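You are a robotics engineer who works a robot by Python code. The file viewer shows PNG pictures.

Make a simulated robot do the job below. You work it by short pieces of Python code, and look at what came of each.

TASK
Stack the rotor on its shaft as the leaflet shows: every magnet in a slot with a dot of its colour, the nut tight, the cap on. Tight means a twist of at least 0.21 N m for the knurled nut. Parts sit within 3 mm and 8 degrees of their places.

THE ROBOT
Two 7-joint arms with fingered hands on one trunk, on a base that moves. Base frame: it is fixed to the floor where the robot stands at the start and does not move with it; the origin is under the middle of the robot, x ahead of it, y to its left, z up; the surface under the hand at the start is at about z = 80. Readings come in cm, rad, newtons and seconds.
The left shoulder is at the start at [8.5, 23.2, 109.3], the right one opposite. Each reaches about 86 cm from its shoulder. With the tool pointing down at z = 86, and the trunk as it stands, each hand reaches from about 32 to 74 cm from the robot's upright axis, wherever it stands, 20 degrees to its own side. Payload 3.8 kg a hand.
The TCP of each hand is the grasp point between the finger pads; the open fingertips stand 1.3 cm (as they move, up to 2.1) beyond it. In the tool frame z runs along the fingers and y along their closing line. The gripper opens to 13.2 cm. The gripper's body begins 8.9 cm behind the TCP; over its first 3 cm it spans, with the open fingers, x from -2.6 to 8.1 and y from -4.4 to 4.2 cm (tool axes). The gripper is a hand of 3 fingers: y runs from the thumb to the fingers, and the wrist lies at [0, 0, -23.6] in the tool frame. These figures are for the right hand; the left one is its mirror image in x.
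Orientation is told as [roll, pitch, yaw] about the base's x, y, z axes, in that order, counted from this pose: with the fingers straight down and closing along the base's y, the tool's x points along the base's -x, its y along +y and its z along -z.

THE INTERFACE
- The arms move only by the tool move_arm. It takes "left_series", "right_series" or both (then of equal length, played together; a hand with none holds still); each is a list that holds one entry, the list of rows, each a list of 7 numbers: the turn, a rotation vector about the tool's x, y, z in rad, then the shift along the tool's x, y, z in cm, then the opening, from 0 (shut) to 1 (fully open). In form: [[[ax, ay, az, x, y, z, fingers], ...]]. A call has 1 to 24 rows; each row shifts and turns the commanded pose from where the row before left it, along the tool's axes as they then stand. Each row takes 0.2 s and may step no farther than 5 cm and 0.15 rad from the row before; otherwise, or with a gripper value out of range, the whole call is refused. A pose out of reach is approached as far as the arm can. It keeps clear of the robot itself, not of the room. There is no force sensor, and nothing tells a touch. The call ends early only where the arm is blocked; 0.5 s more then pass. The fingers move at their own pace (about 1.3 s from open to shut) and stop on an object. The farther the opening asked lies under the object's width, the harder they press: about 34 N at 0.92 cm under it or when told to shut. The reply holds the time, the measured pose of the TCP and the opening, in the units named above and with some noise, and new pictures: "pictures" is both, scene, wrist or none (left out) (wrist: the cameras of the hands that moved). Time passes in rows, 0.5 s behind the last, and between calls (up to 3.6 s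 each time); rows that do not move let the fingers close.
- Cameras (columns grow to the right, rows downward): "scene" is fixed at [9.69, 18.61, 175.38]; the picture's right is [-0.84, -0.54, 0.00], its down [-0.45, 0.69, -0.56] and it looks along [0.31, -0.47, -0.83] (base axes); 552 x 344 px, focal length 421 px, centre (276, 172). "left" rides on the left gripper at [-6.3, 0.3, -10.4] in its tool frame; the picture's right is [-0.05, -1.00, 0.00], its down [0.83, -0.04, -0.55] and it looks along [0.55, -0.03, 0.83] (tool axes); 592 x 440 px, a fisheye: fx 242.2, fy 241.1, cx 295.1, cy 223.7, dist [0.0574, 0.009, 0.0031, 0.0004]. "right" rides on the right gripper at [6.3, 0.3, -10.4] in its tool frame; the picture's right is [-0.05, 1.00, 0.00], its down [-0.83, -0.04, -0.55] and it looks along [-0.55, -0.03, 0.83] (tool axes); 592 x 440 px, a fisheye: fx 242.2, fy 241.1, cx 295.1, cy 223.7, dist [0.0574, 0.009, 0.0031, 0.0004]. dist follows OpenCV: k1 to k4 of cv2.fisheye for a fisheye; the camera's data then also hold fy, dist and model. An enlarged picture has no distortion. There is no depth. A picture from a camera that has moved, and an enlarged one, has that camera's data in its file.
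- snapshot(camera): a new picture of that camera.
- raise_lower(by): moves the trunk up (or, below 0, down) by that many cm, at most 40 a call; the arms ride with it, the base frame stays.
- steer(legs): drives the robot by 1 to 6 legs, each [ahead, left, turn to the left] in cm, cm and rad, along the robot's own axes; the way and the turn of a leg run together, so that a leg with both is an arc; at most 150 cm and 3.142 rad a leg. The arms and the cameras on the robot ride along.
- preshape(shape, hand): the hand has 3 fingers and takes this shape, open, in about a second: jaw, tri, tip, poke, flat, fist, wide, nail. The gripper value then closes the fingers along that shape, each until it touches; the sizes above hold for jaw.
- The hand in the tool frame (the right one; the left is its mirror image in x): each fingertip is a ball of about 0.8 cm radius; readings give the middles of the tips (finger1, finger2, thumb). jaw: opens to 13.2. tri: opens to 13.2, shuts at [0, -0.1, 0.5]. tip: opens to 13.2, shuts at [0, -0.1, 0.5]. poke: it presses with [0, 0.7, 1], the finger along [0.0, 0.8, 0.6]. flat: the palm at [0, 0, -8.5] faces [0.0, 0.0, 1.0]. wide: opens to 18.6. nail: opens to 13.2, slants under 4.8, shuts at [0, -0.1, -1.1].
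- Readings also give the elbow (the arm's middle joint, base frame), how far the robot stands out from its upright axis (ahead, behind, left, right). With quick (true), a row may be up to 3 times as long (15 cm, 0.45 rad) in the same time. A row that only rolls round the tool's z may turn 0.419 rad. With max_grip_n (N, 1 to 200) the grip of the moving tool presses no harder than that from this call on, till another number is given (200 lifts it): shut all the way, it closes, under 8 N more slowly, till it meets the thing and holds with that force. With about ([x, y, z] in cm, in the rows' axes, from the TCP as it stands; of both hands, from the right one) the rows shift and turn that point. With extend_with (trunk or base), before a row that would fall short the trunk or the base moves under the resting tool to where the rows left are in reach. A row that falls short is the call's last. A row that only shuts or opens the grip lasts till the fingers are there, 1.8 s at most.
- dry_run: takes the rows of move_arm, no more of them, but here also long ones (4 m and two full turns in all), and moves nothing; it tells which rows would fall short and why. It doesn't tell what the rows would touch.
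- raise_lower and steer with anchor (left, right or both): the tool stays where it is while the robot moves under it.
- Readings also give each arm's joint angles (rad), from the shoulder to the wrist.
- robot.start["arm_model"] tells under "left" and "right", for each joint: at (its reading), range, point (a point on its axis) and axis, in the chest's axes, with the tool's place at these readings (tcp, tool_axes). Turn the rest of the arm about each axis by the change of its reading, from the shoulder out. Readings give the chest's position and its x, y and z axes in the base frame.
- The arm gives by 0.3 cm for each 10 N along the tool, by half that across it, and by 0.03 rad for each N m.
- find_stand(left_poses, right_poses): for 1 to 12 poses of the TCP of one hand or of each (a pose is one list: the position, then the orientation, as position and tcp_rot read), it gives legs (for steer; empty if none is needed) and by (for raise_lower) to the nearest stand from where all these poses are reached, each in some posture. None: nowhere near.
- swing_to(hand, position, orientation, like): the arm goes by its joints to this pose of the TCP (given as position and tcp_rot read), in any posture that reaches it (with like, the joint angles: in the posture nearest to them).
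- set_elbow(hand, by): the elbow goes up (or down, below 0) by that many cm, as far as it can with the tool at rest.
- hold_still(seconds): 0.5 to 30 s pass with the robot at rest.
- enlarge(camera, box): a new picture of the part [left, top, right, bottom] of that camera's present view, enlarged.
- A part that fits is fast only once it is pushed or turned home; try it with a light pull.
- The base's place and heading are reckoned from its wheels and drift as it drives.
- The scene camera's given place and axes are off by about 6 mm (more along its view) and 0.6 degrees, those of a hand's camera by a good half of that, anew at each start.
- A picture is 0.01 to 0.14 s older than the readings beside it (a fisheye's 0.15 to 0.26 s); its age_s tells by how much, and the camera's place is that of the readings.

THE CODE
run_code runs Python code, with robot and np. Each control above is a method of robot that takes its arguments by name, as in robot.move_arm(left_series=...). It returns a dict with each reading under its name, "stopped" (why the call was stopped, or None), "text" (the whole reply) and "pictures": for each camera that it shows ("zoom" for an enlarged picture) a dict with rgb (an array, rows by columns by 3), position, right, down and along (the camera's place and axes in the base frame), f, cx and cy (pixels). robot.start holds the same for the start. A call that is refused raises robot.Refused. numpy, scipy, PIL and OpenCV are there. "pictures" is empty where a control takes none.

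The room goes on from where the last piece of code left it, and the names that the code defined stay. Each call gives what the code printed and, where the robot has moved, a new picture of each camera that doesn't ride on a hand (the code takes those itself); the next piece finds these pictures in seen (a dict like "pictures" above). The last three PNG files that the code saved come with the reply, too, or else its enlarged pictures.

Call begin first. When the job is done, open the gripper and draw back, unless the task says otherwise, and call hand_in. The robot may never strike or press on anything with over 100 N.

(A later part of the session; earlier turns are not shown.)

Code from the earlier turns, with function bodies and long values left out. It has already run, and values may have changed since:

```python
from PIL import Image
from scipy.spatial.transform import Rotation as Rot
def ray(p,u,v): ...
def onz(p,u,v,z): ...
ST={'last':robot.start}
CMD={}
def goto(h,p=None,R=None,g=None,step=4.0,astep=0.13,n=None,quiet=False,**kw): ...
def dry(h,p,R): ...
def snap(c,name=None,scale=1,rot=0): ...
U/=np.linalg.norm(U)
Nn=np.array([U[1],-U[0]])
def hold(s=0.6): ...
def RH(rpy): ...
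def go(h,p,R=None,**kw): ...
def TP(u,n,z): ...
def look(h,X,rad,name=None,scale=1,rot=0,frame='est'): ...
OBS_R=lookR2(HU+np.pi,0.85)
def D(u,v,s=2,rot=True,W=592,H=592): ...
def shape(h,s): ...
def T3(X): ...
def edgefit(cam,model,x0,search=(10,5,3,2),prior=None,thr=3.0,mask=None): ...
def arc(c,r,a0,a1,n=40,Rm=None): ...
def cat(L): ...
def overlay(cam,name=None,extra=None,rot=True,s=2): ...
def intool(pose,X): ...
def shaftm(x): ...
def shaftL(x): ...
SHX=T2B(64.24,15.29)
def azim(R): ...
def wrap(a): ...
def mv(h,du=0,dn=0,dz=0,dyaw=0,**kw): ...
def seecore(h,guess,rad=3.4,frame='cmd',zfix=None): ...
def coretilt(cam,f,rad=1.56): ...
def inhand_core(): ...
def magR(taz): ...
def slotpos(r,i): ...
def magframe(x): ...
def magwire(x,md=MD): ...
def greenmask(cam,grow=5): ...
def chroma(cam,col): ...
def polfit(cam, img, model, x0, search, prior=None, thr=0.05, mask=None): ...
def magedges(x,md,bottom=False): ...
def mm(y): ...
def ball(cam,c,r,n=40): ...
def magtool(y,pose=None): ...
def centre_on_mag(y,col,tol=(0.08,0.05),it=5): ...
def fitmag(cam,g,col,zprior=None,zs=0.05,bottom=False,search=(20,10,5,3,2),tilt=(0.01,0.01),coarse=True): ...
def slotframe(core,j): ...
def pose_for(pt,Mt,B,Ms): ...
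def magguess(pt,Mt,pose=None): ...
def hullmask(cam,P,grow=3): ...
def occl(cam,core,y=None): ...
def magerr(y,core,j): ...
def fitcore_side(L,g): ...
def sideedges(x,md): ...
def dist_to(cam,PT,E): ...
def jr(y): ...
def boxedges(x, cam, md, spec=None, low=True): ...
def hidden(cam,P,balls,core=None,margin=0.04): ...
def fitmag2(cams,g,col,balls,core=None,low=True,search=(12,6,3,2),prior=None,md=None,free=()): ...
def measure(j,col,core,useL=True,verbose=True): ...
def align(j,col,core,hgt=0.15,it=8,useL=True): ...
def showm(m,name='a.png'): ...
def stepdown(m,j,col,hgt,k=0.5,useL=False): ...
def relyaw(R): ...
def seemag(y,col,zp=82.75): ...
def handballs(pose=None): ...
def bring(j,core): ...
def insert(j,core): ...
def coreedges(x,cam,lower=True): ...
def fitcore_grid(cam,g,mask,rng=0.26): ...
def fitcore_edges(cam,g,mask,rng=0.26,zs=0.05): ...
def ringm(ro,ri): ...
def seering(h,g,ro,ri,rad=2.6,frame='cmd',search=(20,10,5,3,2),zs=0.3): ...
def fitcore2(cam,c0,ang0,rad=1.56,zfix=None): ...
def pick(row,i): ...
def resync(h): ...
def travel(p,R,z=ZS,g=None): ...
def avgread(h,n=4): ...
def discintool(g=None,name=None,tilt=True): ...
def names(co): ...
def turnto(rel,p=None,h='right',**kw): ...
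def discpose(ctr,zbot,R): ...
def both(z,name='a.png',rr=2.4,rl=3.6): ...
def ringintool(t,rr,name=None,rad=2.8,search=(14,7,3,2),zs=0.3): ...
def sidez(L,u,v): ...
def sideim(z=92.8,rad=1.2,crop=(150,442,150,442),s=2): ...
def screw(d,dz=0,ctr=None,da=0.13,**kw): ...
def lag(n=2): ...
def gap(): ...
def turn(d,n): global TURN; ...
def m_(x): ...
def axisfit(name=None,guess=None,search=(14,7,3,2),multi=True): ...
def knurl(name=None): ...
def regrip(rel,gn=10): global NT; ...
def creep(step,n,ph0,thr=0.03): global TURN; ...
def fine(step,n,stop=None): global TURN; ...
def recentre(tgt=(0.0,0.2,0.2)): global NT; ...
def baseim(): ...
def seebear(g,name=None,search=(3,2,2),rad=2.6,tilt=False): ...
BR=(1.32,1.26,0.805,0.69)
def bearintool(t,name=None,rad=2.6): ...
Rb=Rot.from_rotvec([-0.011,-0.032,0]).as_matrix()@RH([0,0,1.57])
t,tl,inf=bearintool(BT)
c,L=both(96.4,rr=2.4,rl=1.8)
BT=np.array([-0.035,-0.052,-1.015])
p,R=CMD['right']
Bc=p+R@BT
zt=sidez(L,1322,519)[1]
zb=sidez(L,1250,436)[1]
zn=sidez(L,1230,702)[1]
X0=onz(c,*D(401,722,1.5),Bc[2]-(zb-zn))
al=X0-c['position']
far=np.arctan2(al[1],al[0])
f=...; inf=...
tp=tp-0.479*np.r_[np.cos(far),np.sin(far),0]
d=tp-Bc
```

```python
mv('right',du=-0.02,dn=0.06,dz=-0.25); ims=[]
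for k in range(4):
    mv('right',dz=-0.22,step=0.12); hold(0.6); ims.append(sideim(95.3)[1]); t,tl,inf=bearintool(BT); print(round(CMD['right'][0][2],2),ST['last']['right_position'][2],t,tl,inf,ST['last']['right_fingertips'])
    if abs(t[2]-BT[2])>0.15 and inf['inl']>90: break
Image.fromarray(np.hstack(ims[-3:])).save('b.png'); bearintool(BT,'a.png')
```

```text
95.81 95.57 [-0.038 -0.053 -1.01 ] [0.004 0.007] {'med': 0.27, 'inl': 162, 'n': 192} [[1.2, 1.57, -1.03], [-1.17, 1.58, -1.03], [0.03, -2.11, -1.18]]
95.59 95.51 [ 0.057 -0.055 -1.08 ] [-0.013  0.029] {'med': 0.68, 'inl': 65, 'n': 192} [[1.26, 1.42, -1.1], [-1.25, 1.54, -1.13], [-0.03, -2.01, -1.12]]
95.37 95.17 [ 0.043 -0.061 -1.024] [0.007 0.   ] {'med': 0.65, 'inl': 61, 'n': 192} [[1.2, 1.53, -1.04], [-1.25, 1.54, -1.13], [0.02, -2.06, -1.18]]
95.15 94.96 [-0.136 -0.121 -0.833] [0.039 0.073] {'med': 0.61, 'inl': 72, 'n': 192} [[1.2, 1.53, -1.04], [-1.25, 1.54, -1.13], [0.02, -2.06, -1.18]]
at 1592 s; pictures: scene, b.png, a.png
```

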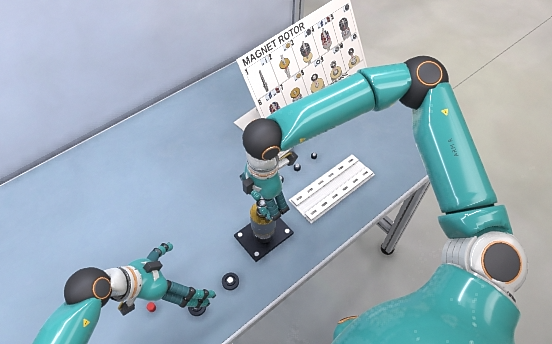

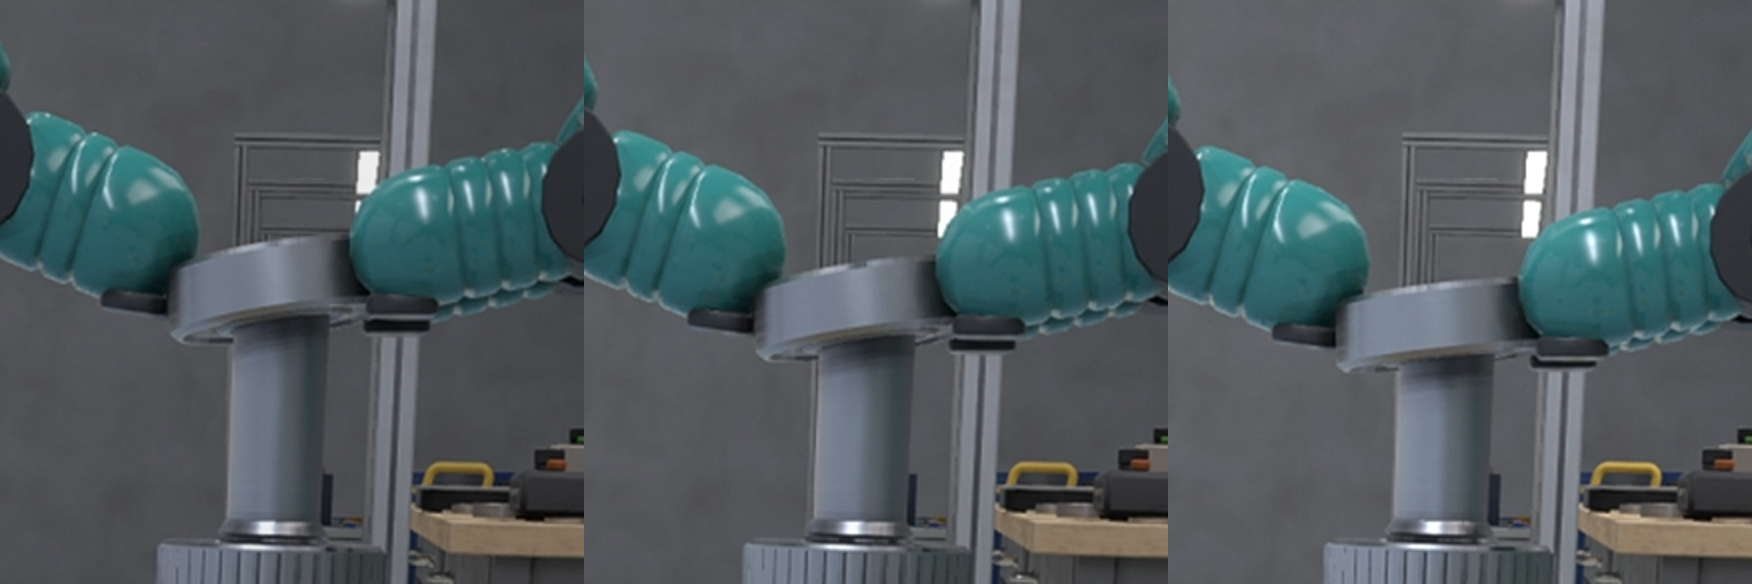

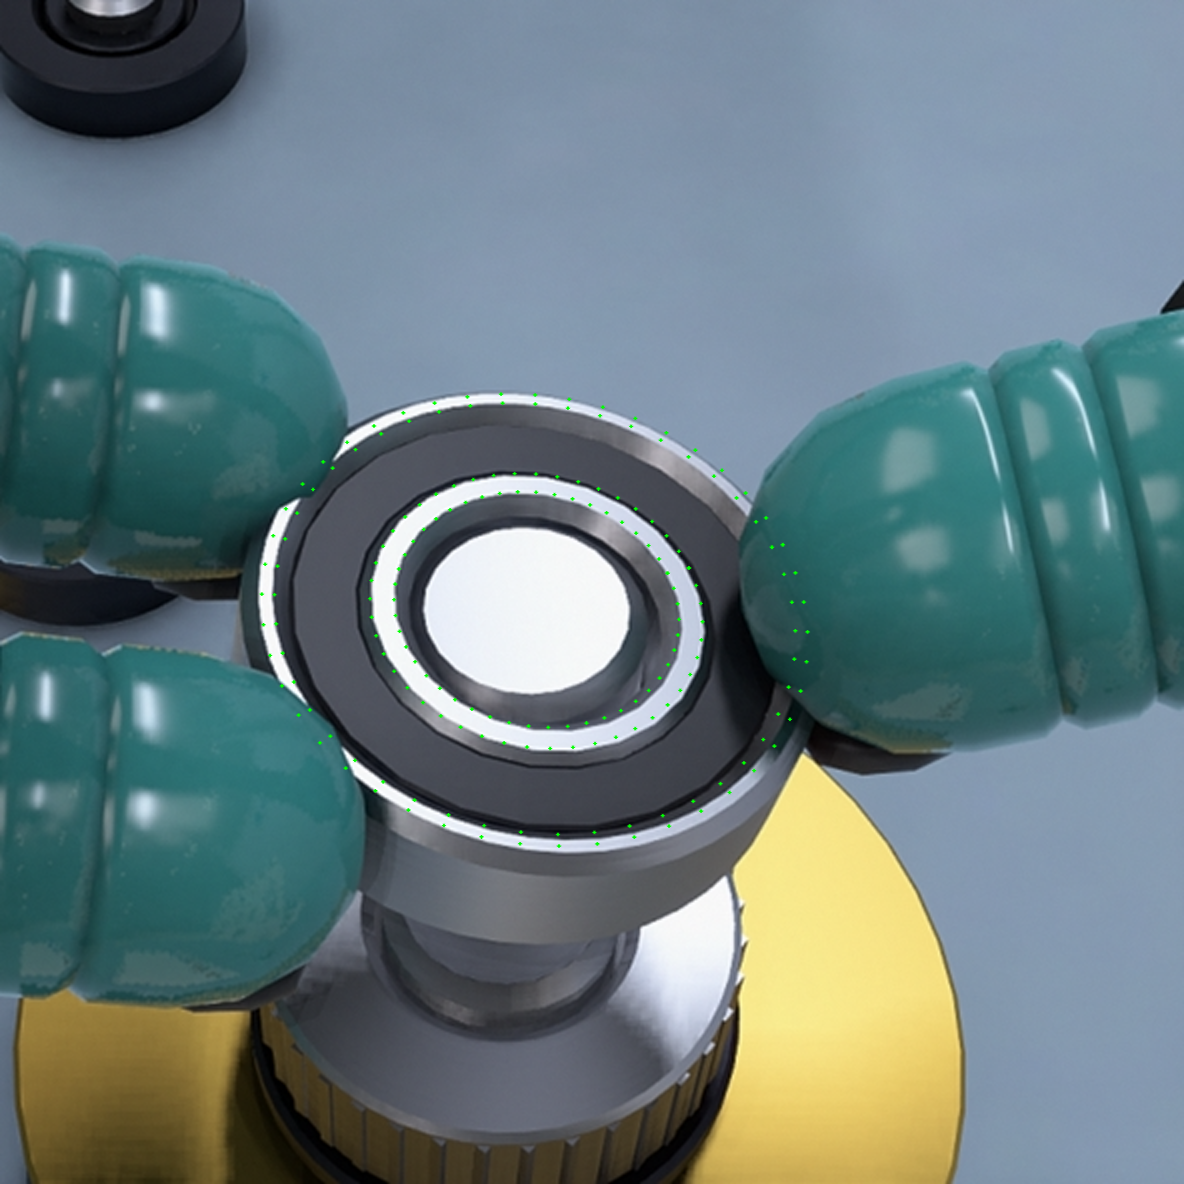

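```python
mv('right',dn=-0.1); ims=[]
for k in range(3):
    mv('right',dz=-0.3,step=0.1); hold(0.6); ims.append(sideim(94.6)[1]); print(round(CMD['right'][0][2],2),lag(1),ST['last']['right_fingertips'])
Image.fromarray(np.hstack(ims[-3:])).save('b.png'); print(bearintool(np.array([-0.05,-0.1,-0.9]),'a.png'))
```

```text
94.85 [ 0.055  0.207 -0.011  0.001 -0.004 -0.   ] [[1.27, 1.53, -1.13], [-1.2, 1.61, -1.01], [-0.04, -1.9, -1.18]]
94.55 [-0.095 -0.043  0.019  0.003 -0.004 -0.   ] [[1.27, 1.53, -1.13], [-1.24, 1.55, -1.09], [-0.04, -1.9, -1.18]]
94.25 [ 0.055  0.147 -0.051  0.001 -0.004 -0.   ] [[1.27, 1.53, -1.13], [-1.24, 1.55, -1.09], [-0.04, -1.9, -1.18]]
(array([-0.072, -0.094, -0.962]), array([0.021, 0.13 ]), {'med': 0.28, 'inl': 108, 'n': 192})
at 1598 s; pictures: scene, b.png, a.png
```

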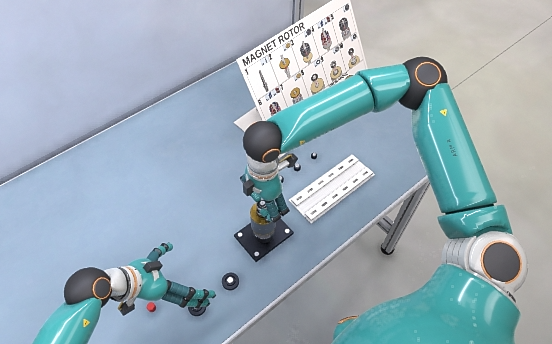

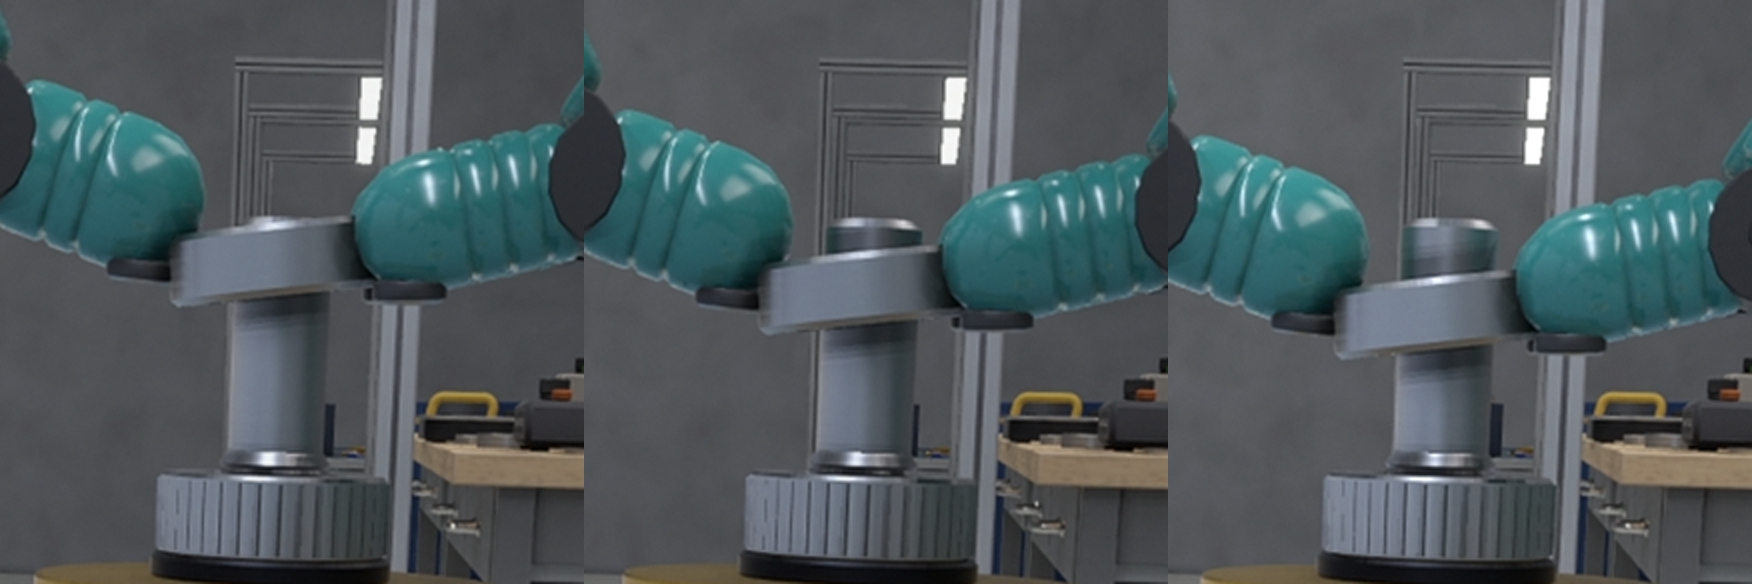

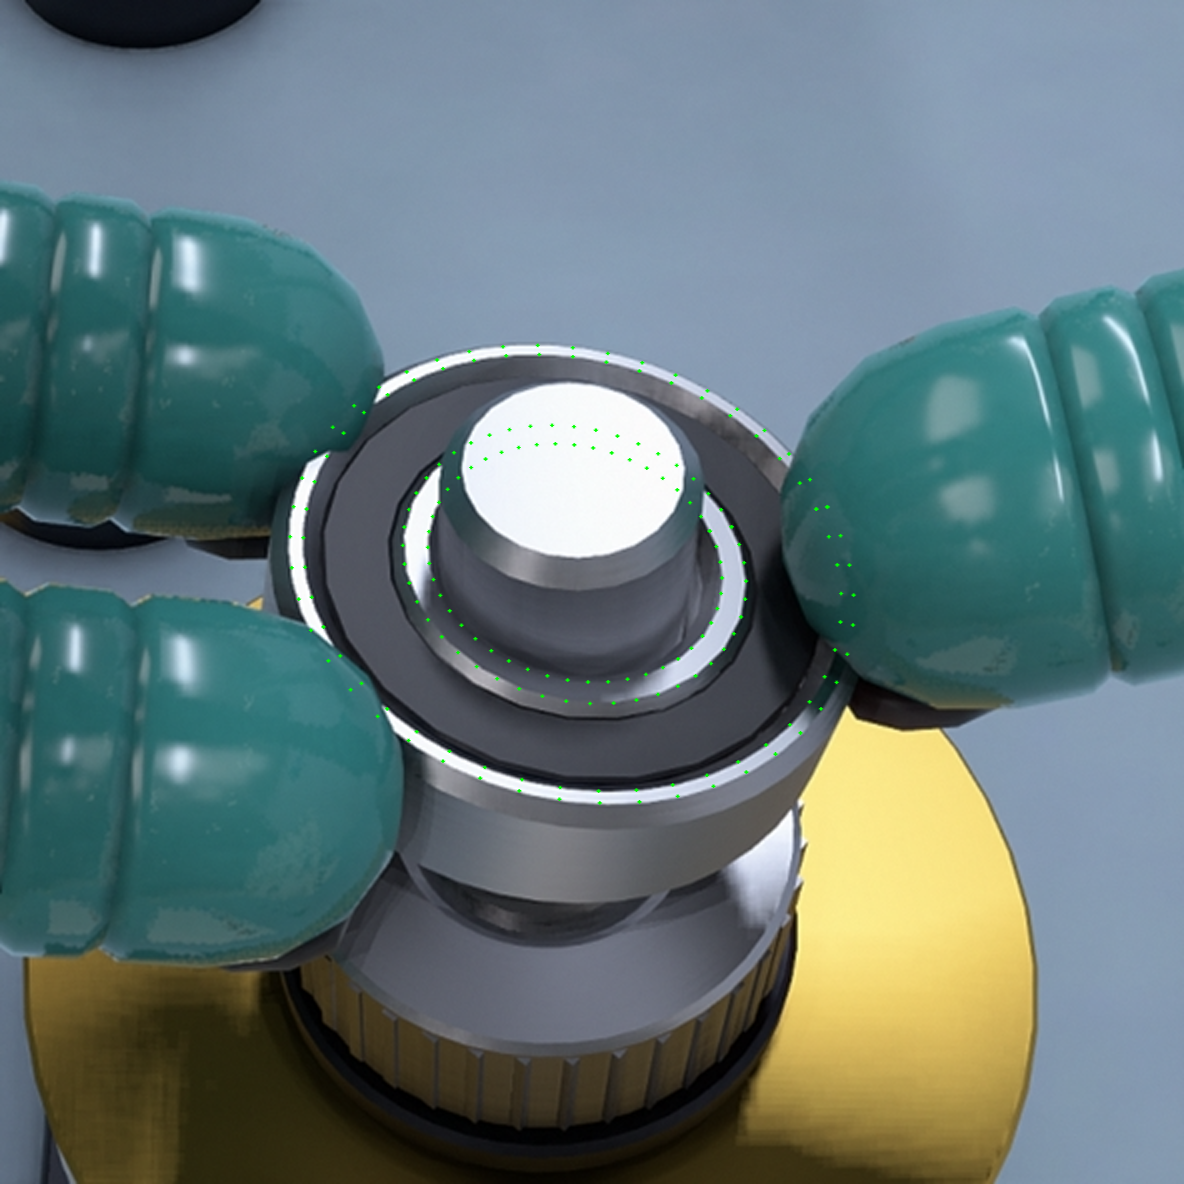

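```python
p,R=CMD['right']; Bm=np.array([-0.07,-0.09,-0.6]); A=p+R@Bm
R2=Rot.from_rotvec([-0.015,-0.10,0]).as_matrix()@R
goto('right',A-R2@Bm+[0,0,-0.2],R2,n=4,quiet=True); hold(0.6); ims=[sideim(93.8)[1]]
for k in range(2):
    mv('right',dz=-0.5,step=0.12); hold(0.6); ims.append(sideim(93.8)[1]); print(round(CMD['right'][0][2],2),lag(1),ST['last']['right_fingertips'])
Image.fromarray(np.hstack(ims[-3:])).save('b.png'); print(bearintool(np.array([-0.07,-0.1,-0.95]),'a.png'))
```

```text
93.55 [ 0.054  0.026 -0.186  0.004 -0.004  0.002] [[1.27, 1.53, -1.13], [-1.24, 1.55, -1.09], [-0.04, -1.9, -1.18]]
93.05 [ 0.004  0.126  0.004  0.005 -0.005  0.002] [[1.27, 1.53, -1.13], [-1.24, 1.55, -1.09], [-0.04, -1.9, -1.18]]
(array([-0.092, -0.134, -0.894]), array([0.038, 0.067]), {'med': 0.4, 'inl': 98, 'n': 192})
at 1604 s; pictures: scene, b.png, a.png
```

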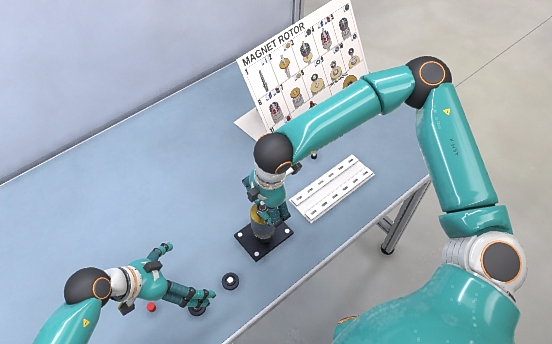

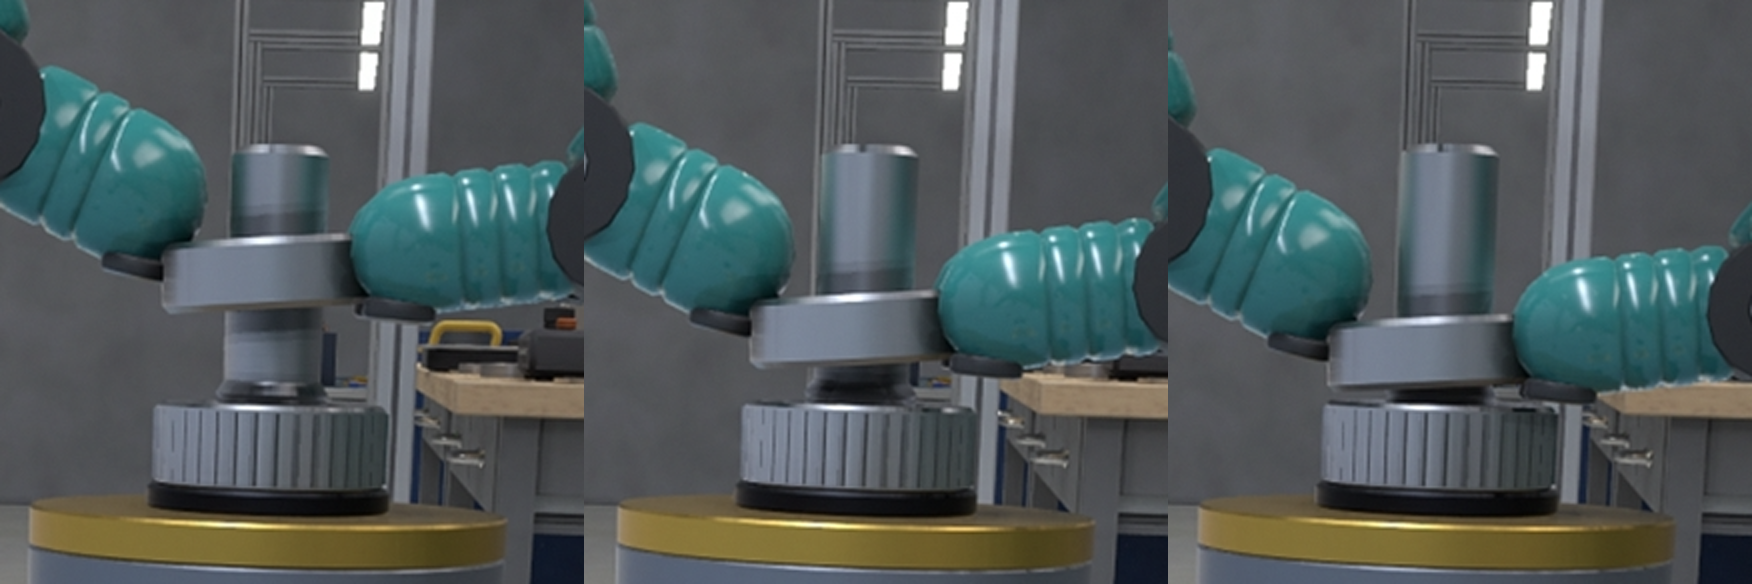

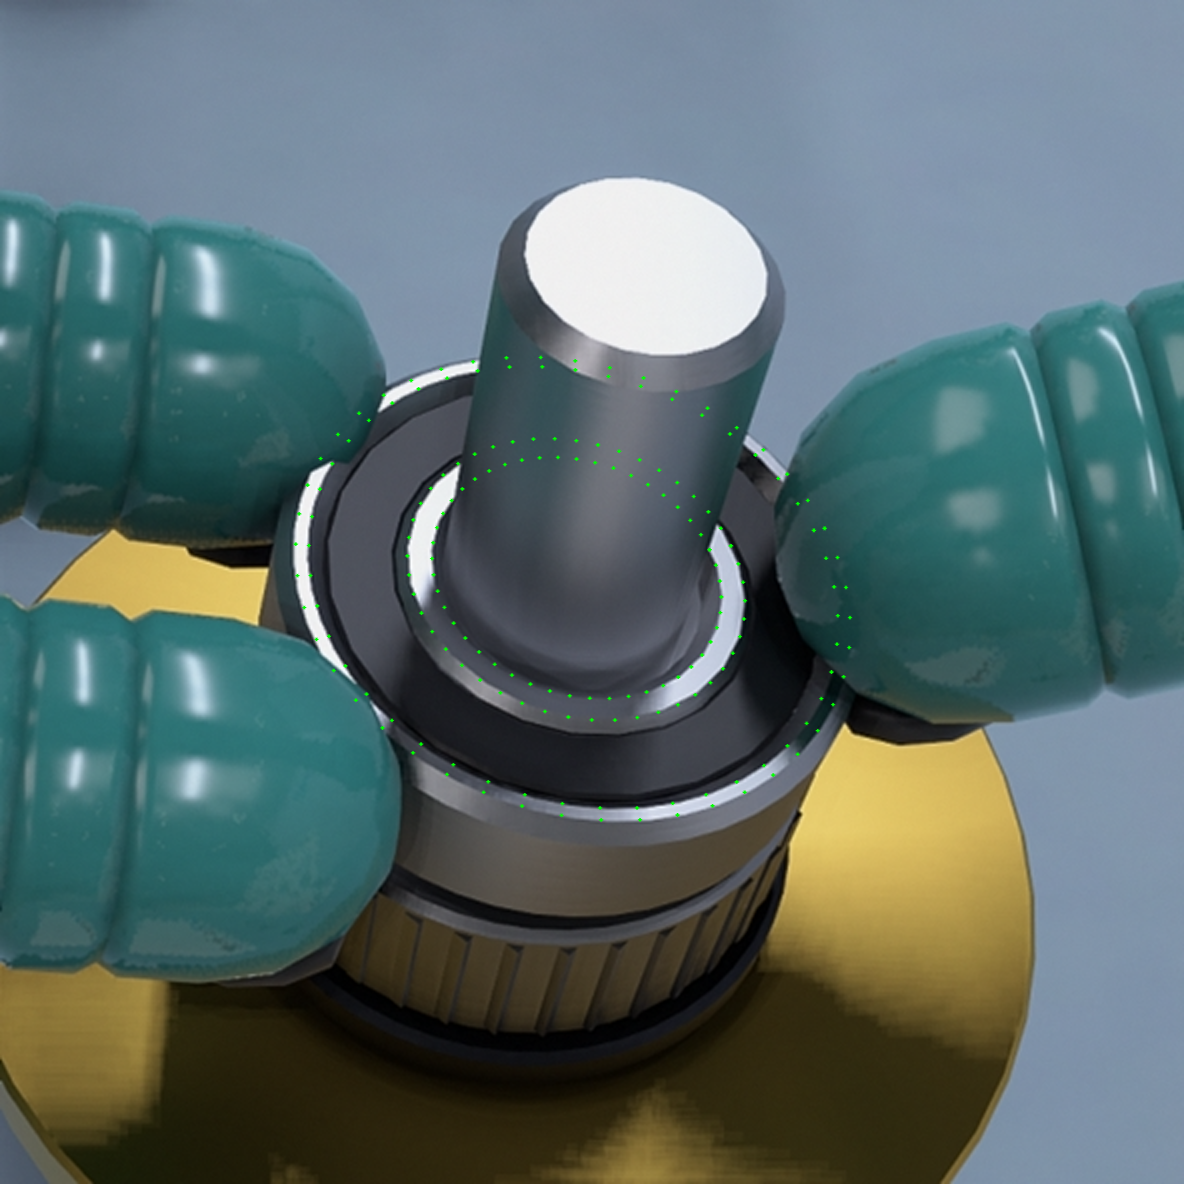

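```python
goto('right',g=0.33,quiet=True); hold(0.8)
mv('right',dz=1.5,step=0.5); go('right',CMD['right'][0]+[0,0,3.5],RH([0,0,1.57]),step=1,quiet=True); hold(0.6)
c,L=both(94,rr=2.4,rl=1.0); Image.fromarray(sideim(93.8,s=3)[1]).save('b.png')
```

```text
at 1609 s; pictures: scene, a.png, b.png
```

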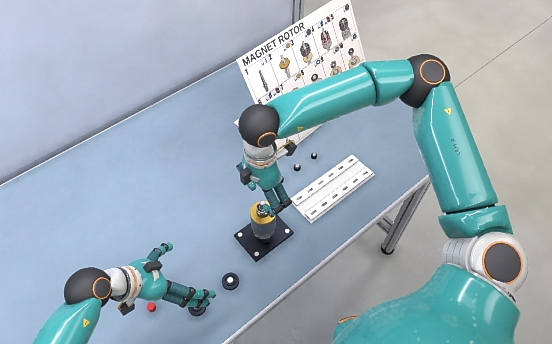

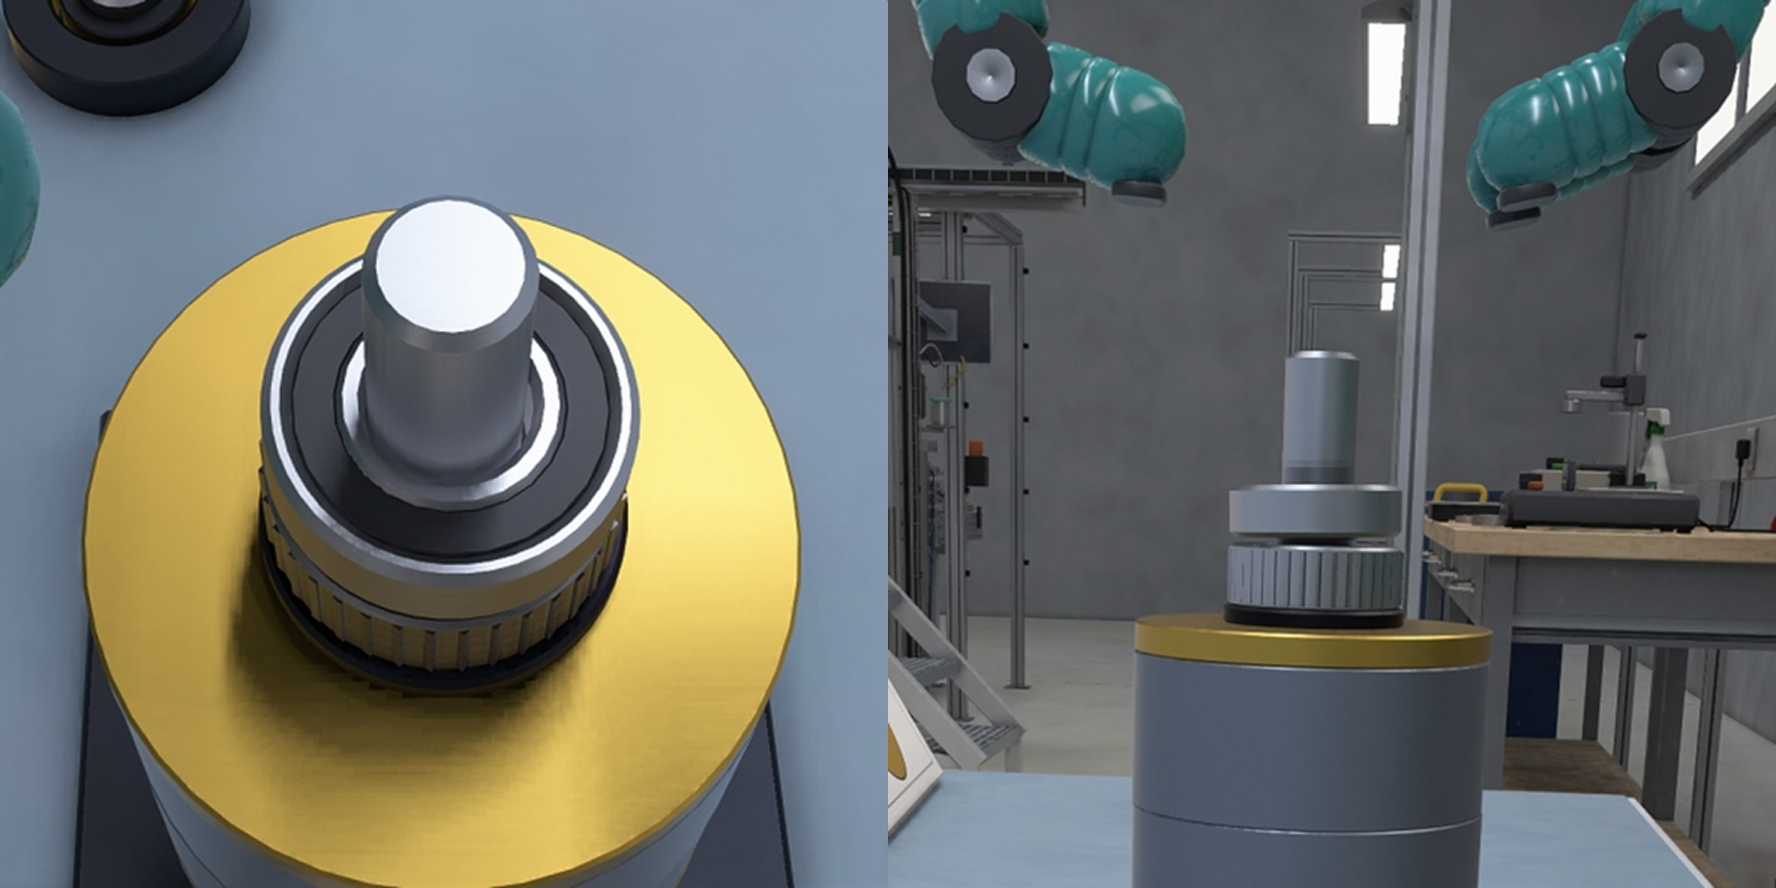

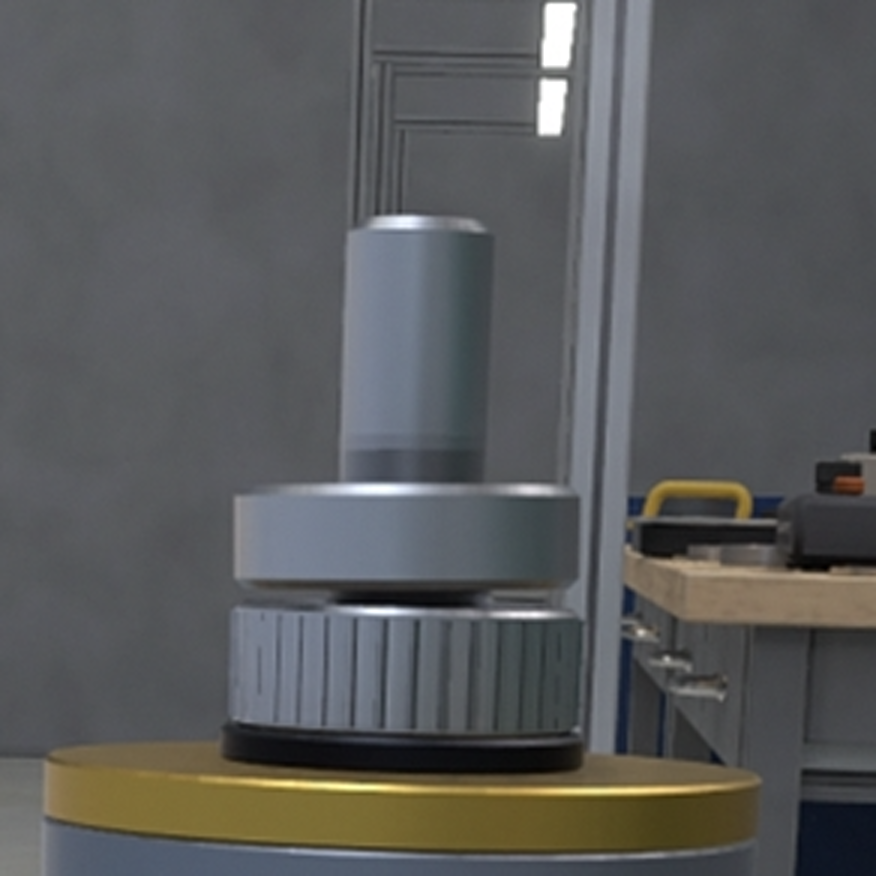

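```python
mv('right',dz=2); shape('right','jaw'); goto('right',g=0.28,quiet=True)
go('right',TP(56,17,100),RH([0,0,0.0]),quiet=True); hold(0.6)
p=snap('right','a.png',2,180)
print(dry('left',TP(112,14,97),OBS_R)); print(dry('right',TP(95,17,100),RH([0,0,1.57])))
```

```text
every row is in reach
left fingertips at the last pose, as now bent (base frame): [[44.2, 28.2, 95.8], [43.7, 26.5, 97.4], [58.2, 22.9, 96.6]]
right hand would fall short: row 10 (row 10: the arm would meet the other arm; short by 2.2 cm and 0.087 rad; no clear posture reaches the last pose from here; it does with the base 7.1 cm ahead and 7.1 to the left; it does with the tool turned by [0.122, -0.227, 0.0] rad about the base axes; with extend_with the robot looks for a place from which the rows are in reach)
right fingertips at the last pose, as now bent (base frame): [[45.8, 8.0, 99.5], [46.5, 10.3, 99.5], [51.3, 7.5, 99.6]]
at 1617 s; pictures: scene, a.png
```

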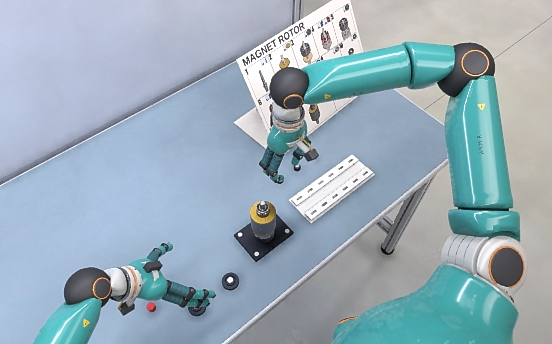

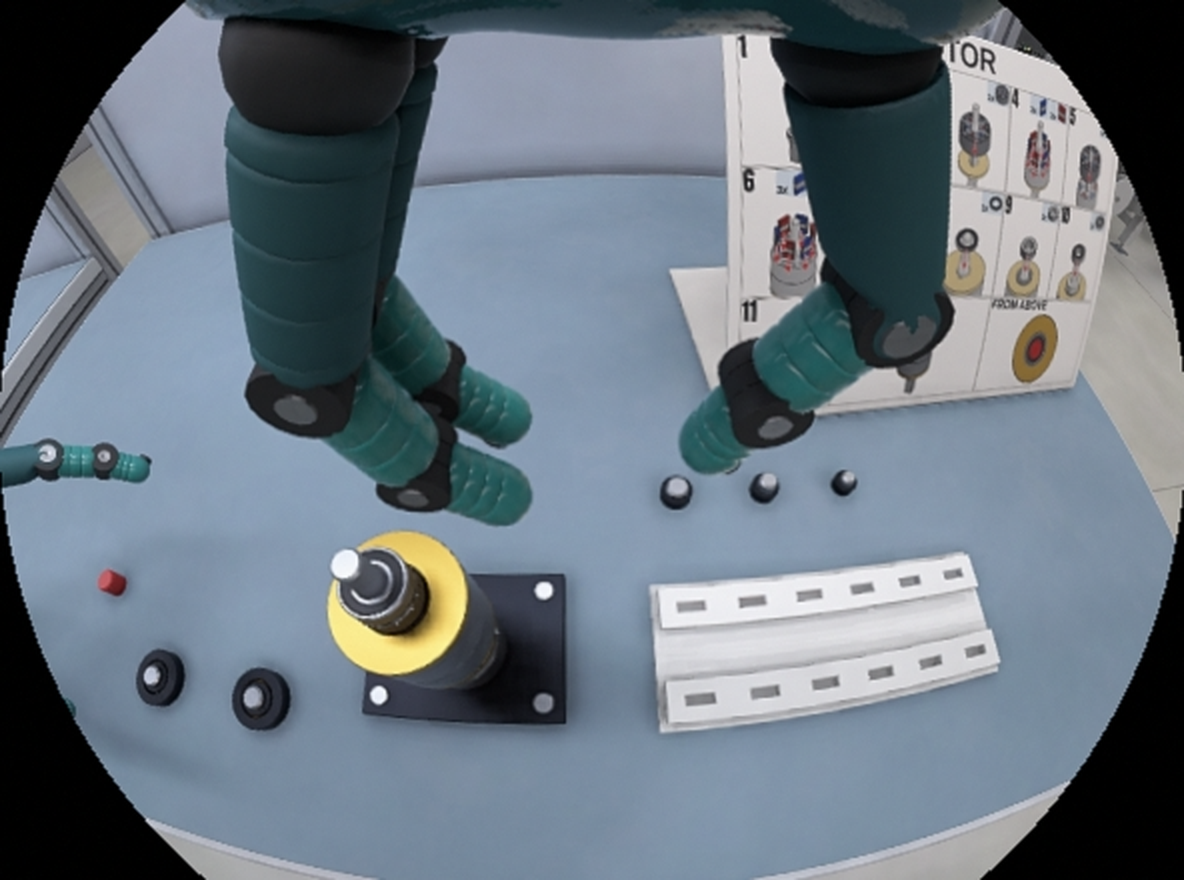

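```python
go('left',TP(112,14,97),OBS_R,quiet=True)
go('right',TP(40,15,100),quiet=True); hold(0.6)
c=look('right',TP(38,35.5,85.5),10,'a.png',2,180)
print(dry('right',TP(95,17,100),RH([0,0,1.57])))
```

```text
right hand would fall short: row 10 (row 10: the arm is stretched; short by 1.2 cm and 0.035 rad; no clear posture reaches the last pose from here; it does with the base 10.0 cm ahead and 0.0 to the left; it does with the tool turned by [0.122, -0.227, 0.0] rad about the base axes; with extend_with the robot looks for a place from which the rows are in reach)
right fingertips at the last pose, as now bent (base frame): [[45.8, 8.0, 99.5], [46.5, 10.2, 99.5], [51.2, 7.5, 99.6]]
at 1621 s; pictures: scene, a.png
```

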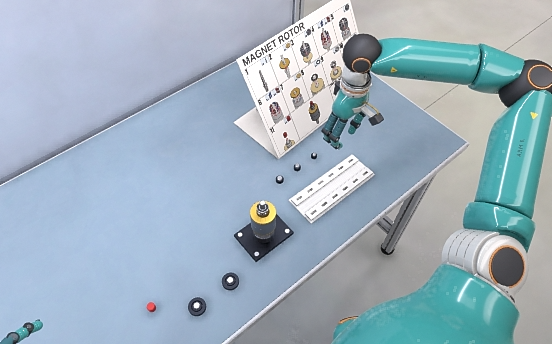

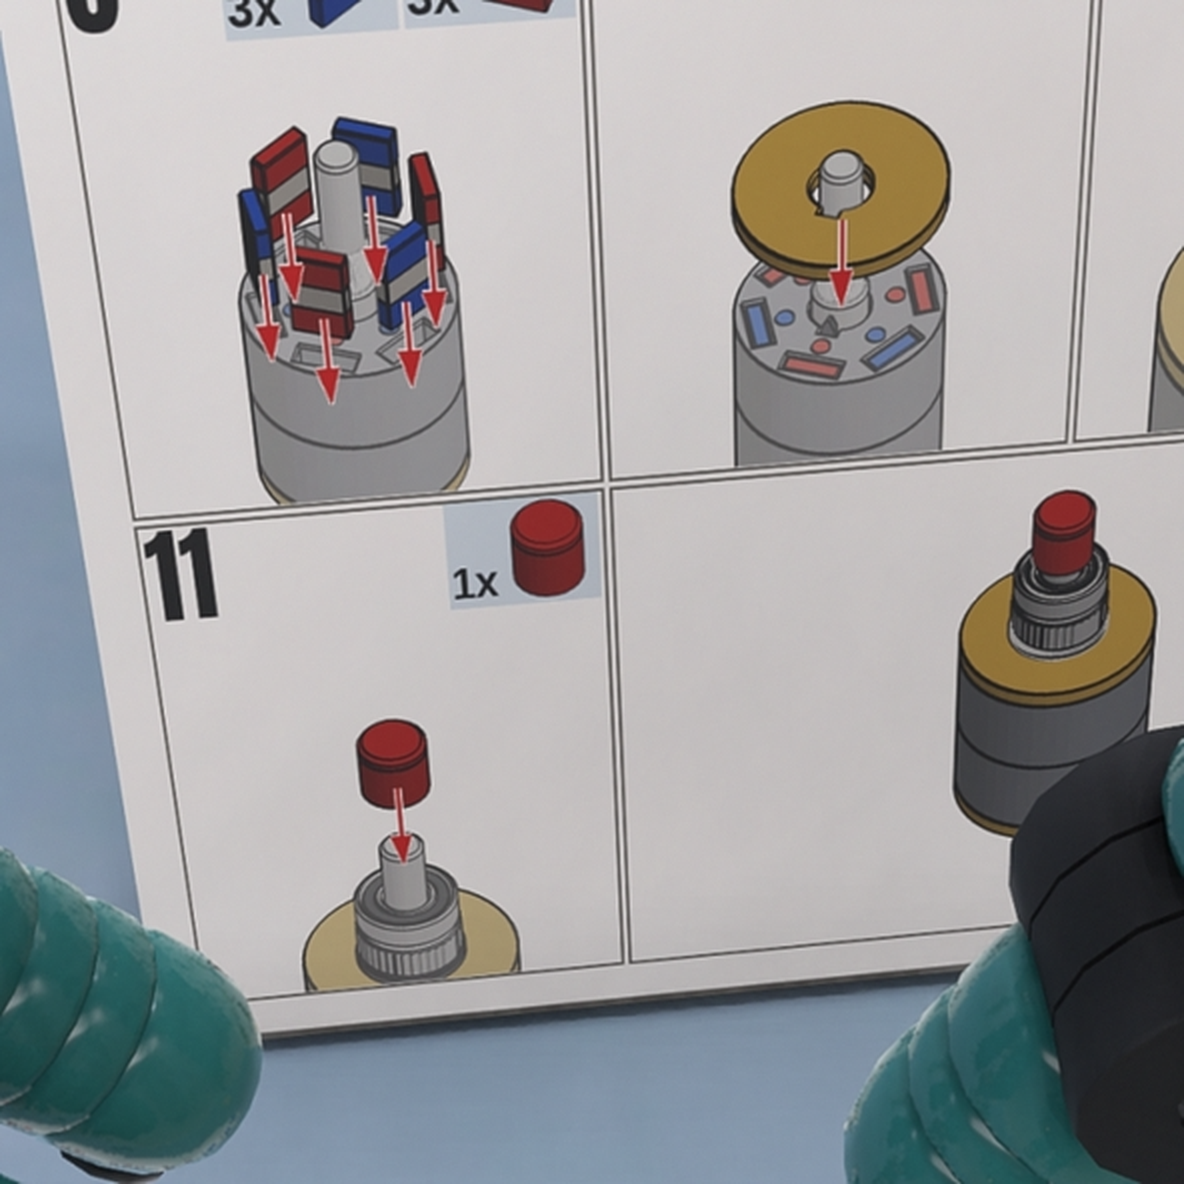

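```python
go('right',TP(78,17,100),RH([0,0,1.57]),quiet=True); go('right',TP(82,17,88),quiet=True); print(resync('right'))
print(dry('right',TP(95,17,85))); print(dry('right',TP(95,17,81)))
hold(0.6); c=look('right',TP(95,17,81),5,'a.png',1.5,180); L=look('left',TP(95,17,81),3,'b.png',1.5,180)
```

```text
(array([-0.042, -0.02 ,  0.02 ]), array([0.005, 0.004, 0.001]))
Traceback (most recent call last):
  File "code181", line 2, in <module>
    print(dry('right',TP(95,17,85))); print(dry('right',TP(95,17,81)))
          ~~~^^^^^^^^^^^^^^^^^^^^^^
TypeError: dry() missing 1 required positional argument: 'R'
at 1625 s; pictures: scene
```

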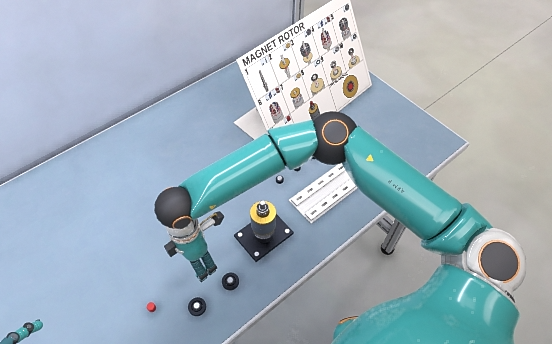

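```python
R=CMD['right'][1]
print(dry('right',TP(95,17,85),R)); print(dry('right',TP(95,17,81),R))
hold(0.6); c=look('right',TP(95,17,81),5,'a.png',1.5,180); L=look('left',TP(95,17,81),3,'b.png',1.5,180)
```

```text
every row is in reach
right fingertips at the last pose, as now bent (base frame): [[45.8, 8.0, 84.5], [46.5, 10.3, 84.5], [51.2, 7.5, 84.6]]
every row is in reach
right fingertips at the last pose, as now bent (base frame): [[45.8, 8.0, 80.5], [46.5, 10.3, 80.5], [51.2, 7.6, 80.6]]
at 1626 s; pictures: scene, a.png, b.png
```

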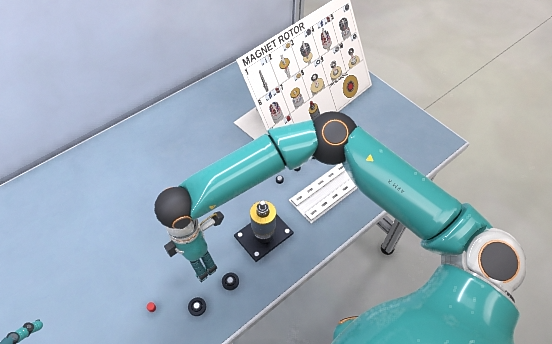

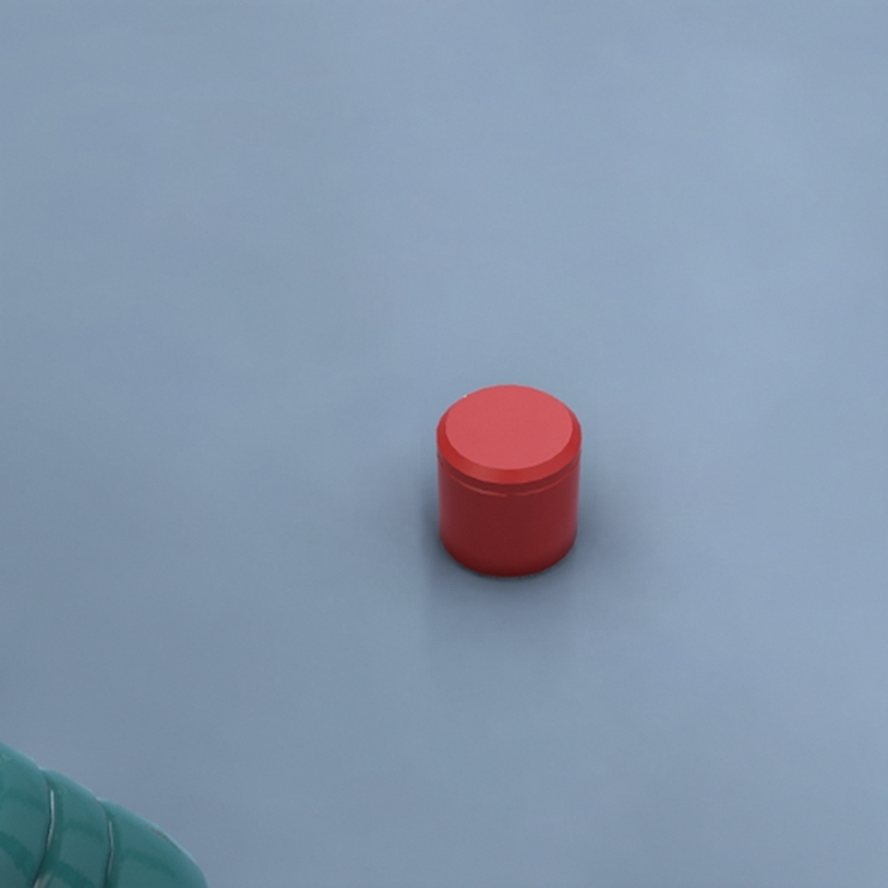

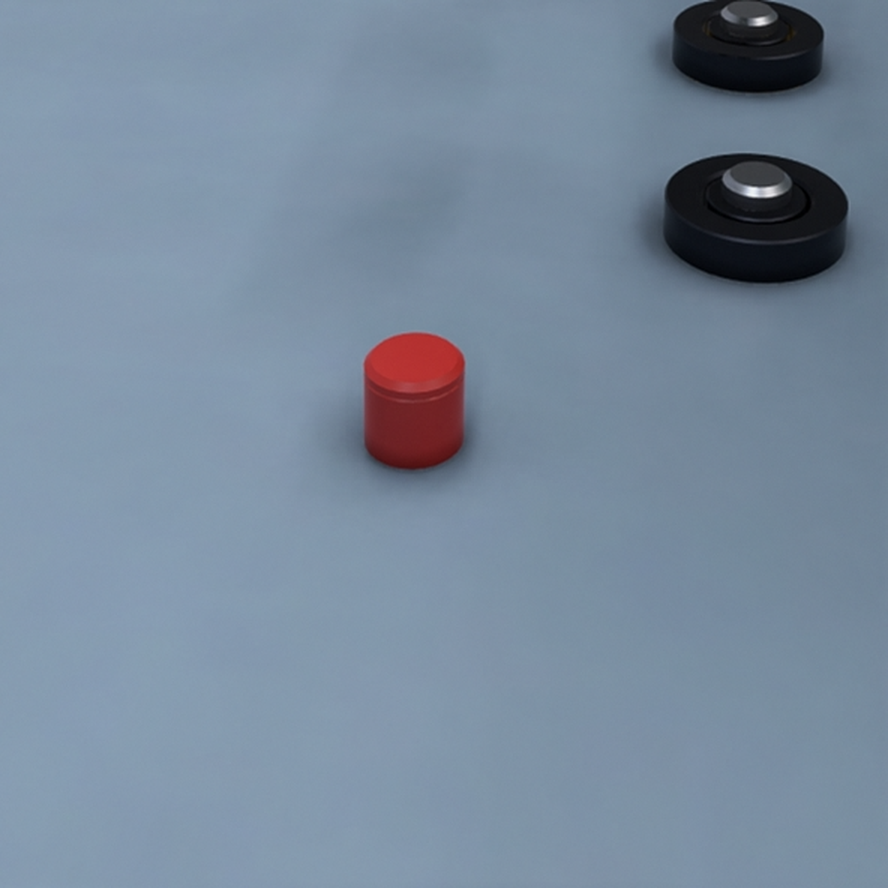

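```python
o1,d1=ray(c,*D(509,427,1.5)); o2,d2=ray(L,*D(414,358,1.5))
s_=np.linalg.lstsq(np.c_[d1,-d2],o2-o1,rcond=None)[0]; CP=(o1+s_[0]*d1+o2+s_[1]*d2)/2; print(T3(CP),np.linalg.norm(o1+s_[0]*d1-o2-s_[1]*d2))
print('top r',np.linalg.norm(onz(c,*D(446,427,1.5),CP[2])-onz(c,*D(573,427,1.5),CP[2]))/2,'outer r',np.linalg.norm(onz(c,*D(436,434,1.5),CP[2]-0.12)-onz(c,*D(582,434,1.5),CP[2]-0.12))/2)
goto('right',g=0.24,quiet=True)
go('right',np.r_[CP[:2],85],quiet=True,step=2.5); print(resync('right')); go('right',np.r_[CP[:2],84.2],quiet=True); hold(0.6)
c=look('right',CP,2.4,'a.png',2,180,frame='cmd')
```

```text
[94.863 17.819 81.615] 0.09281835237789639
top r 0.7837804485305792 outer r 0.9050294122376937
(array([-0.168,  0.09 , -0.04 ]), array([ 0.001, -0.003,  0.001]))
at 1630 s; pictures: scene, a.png
```

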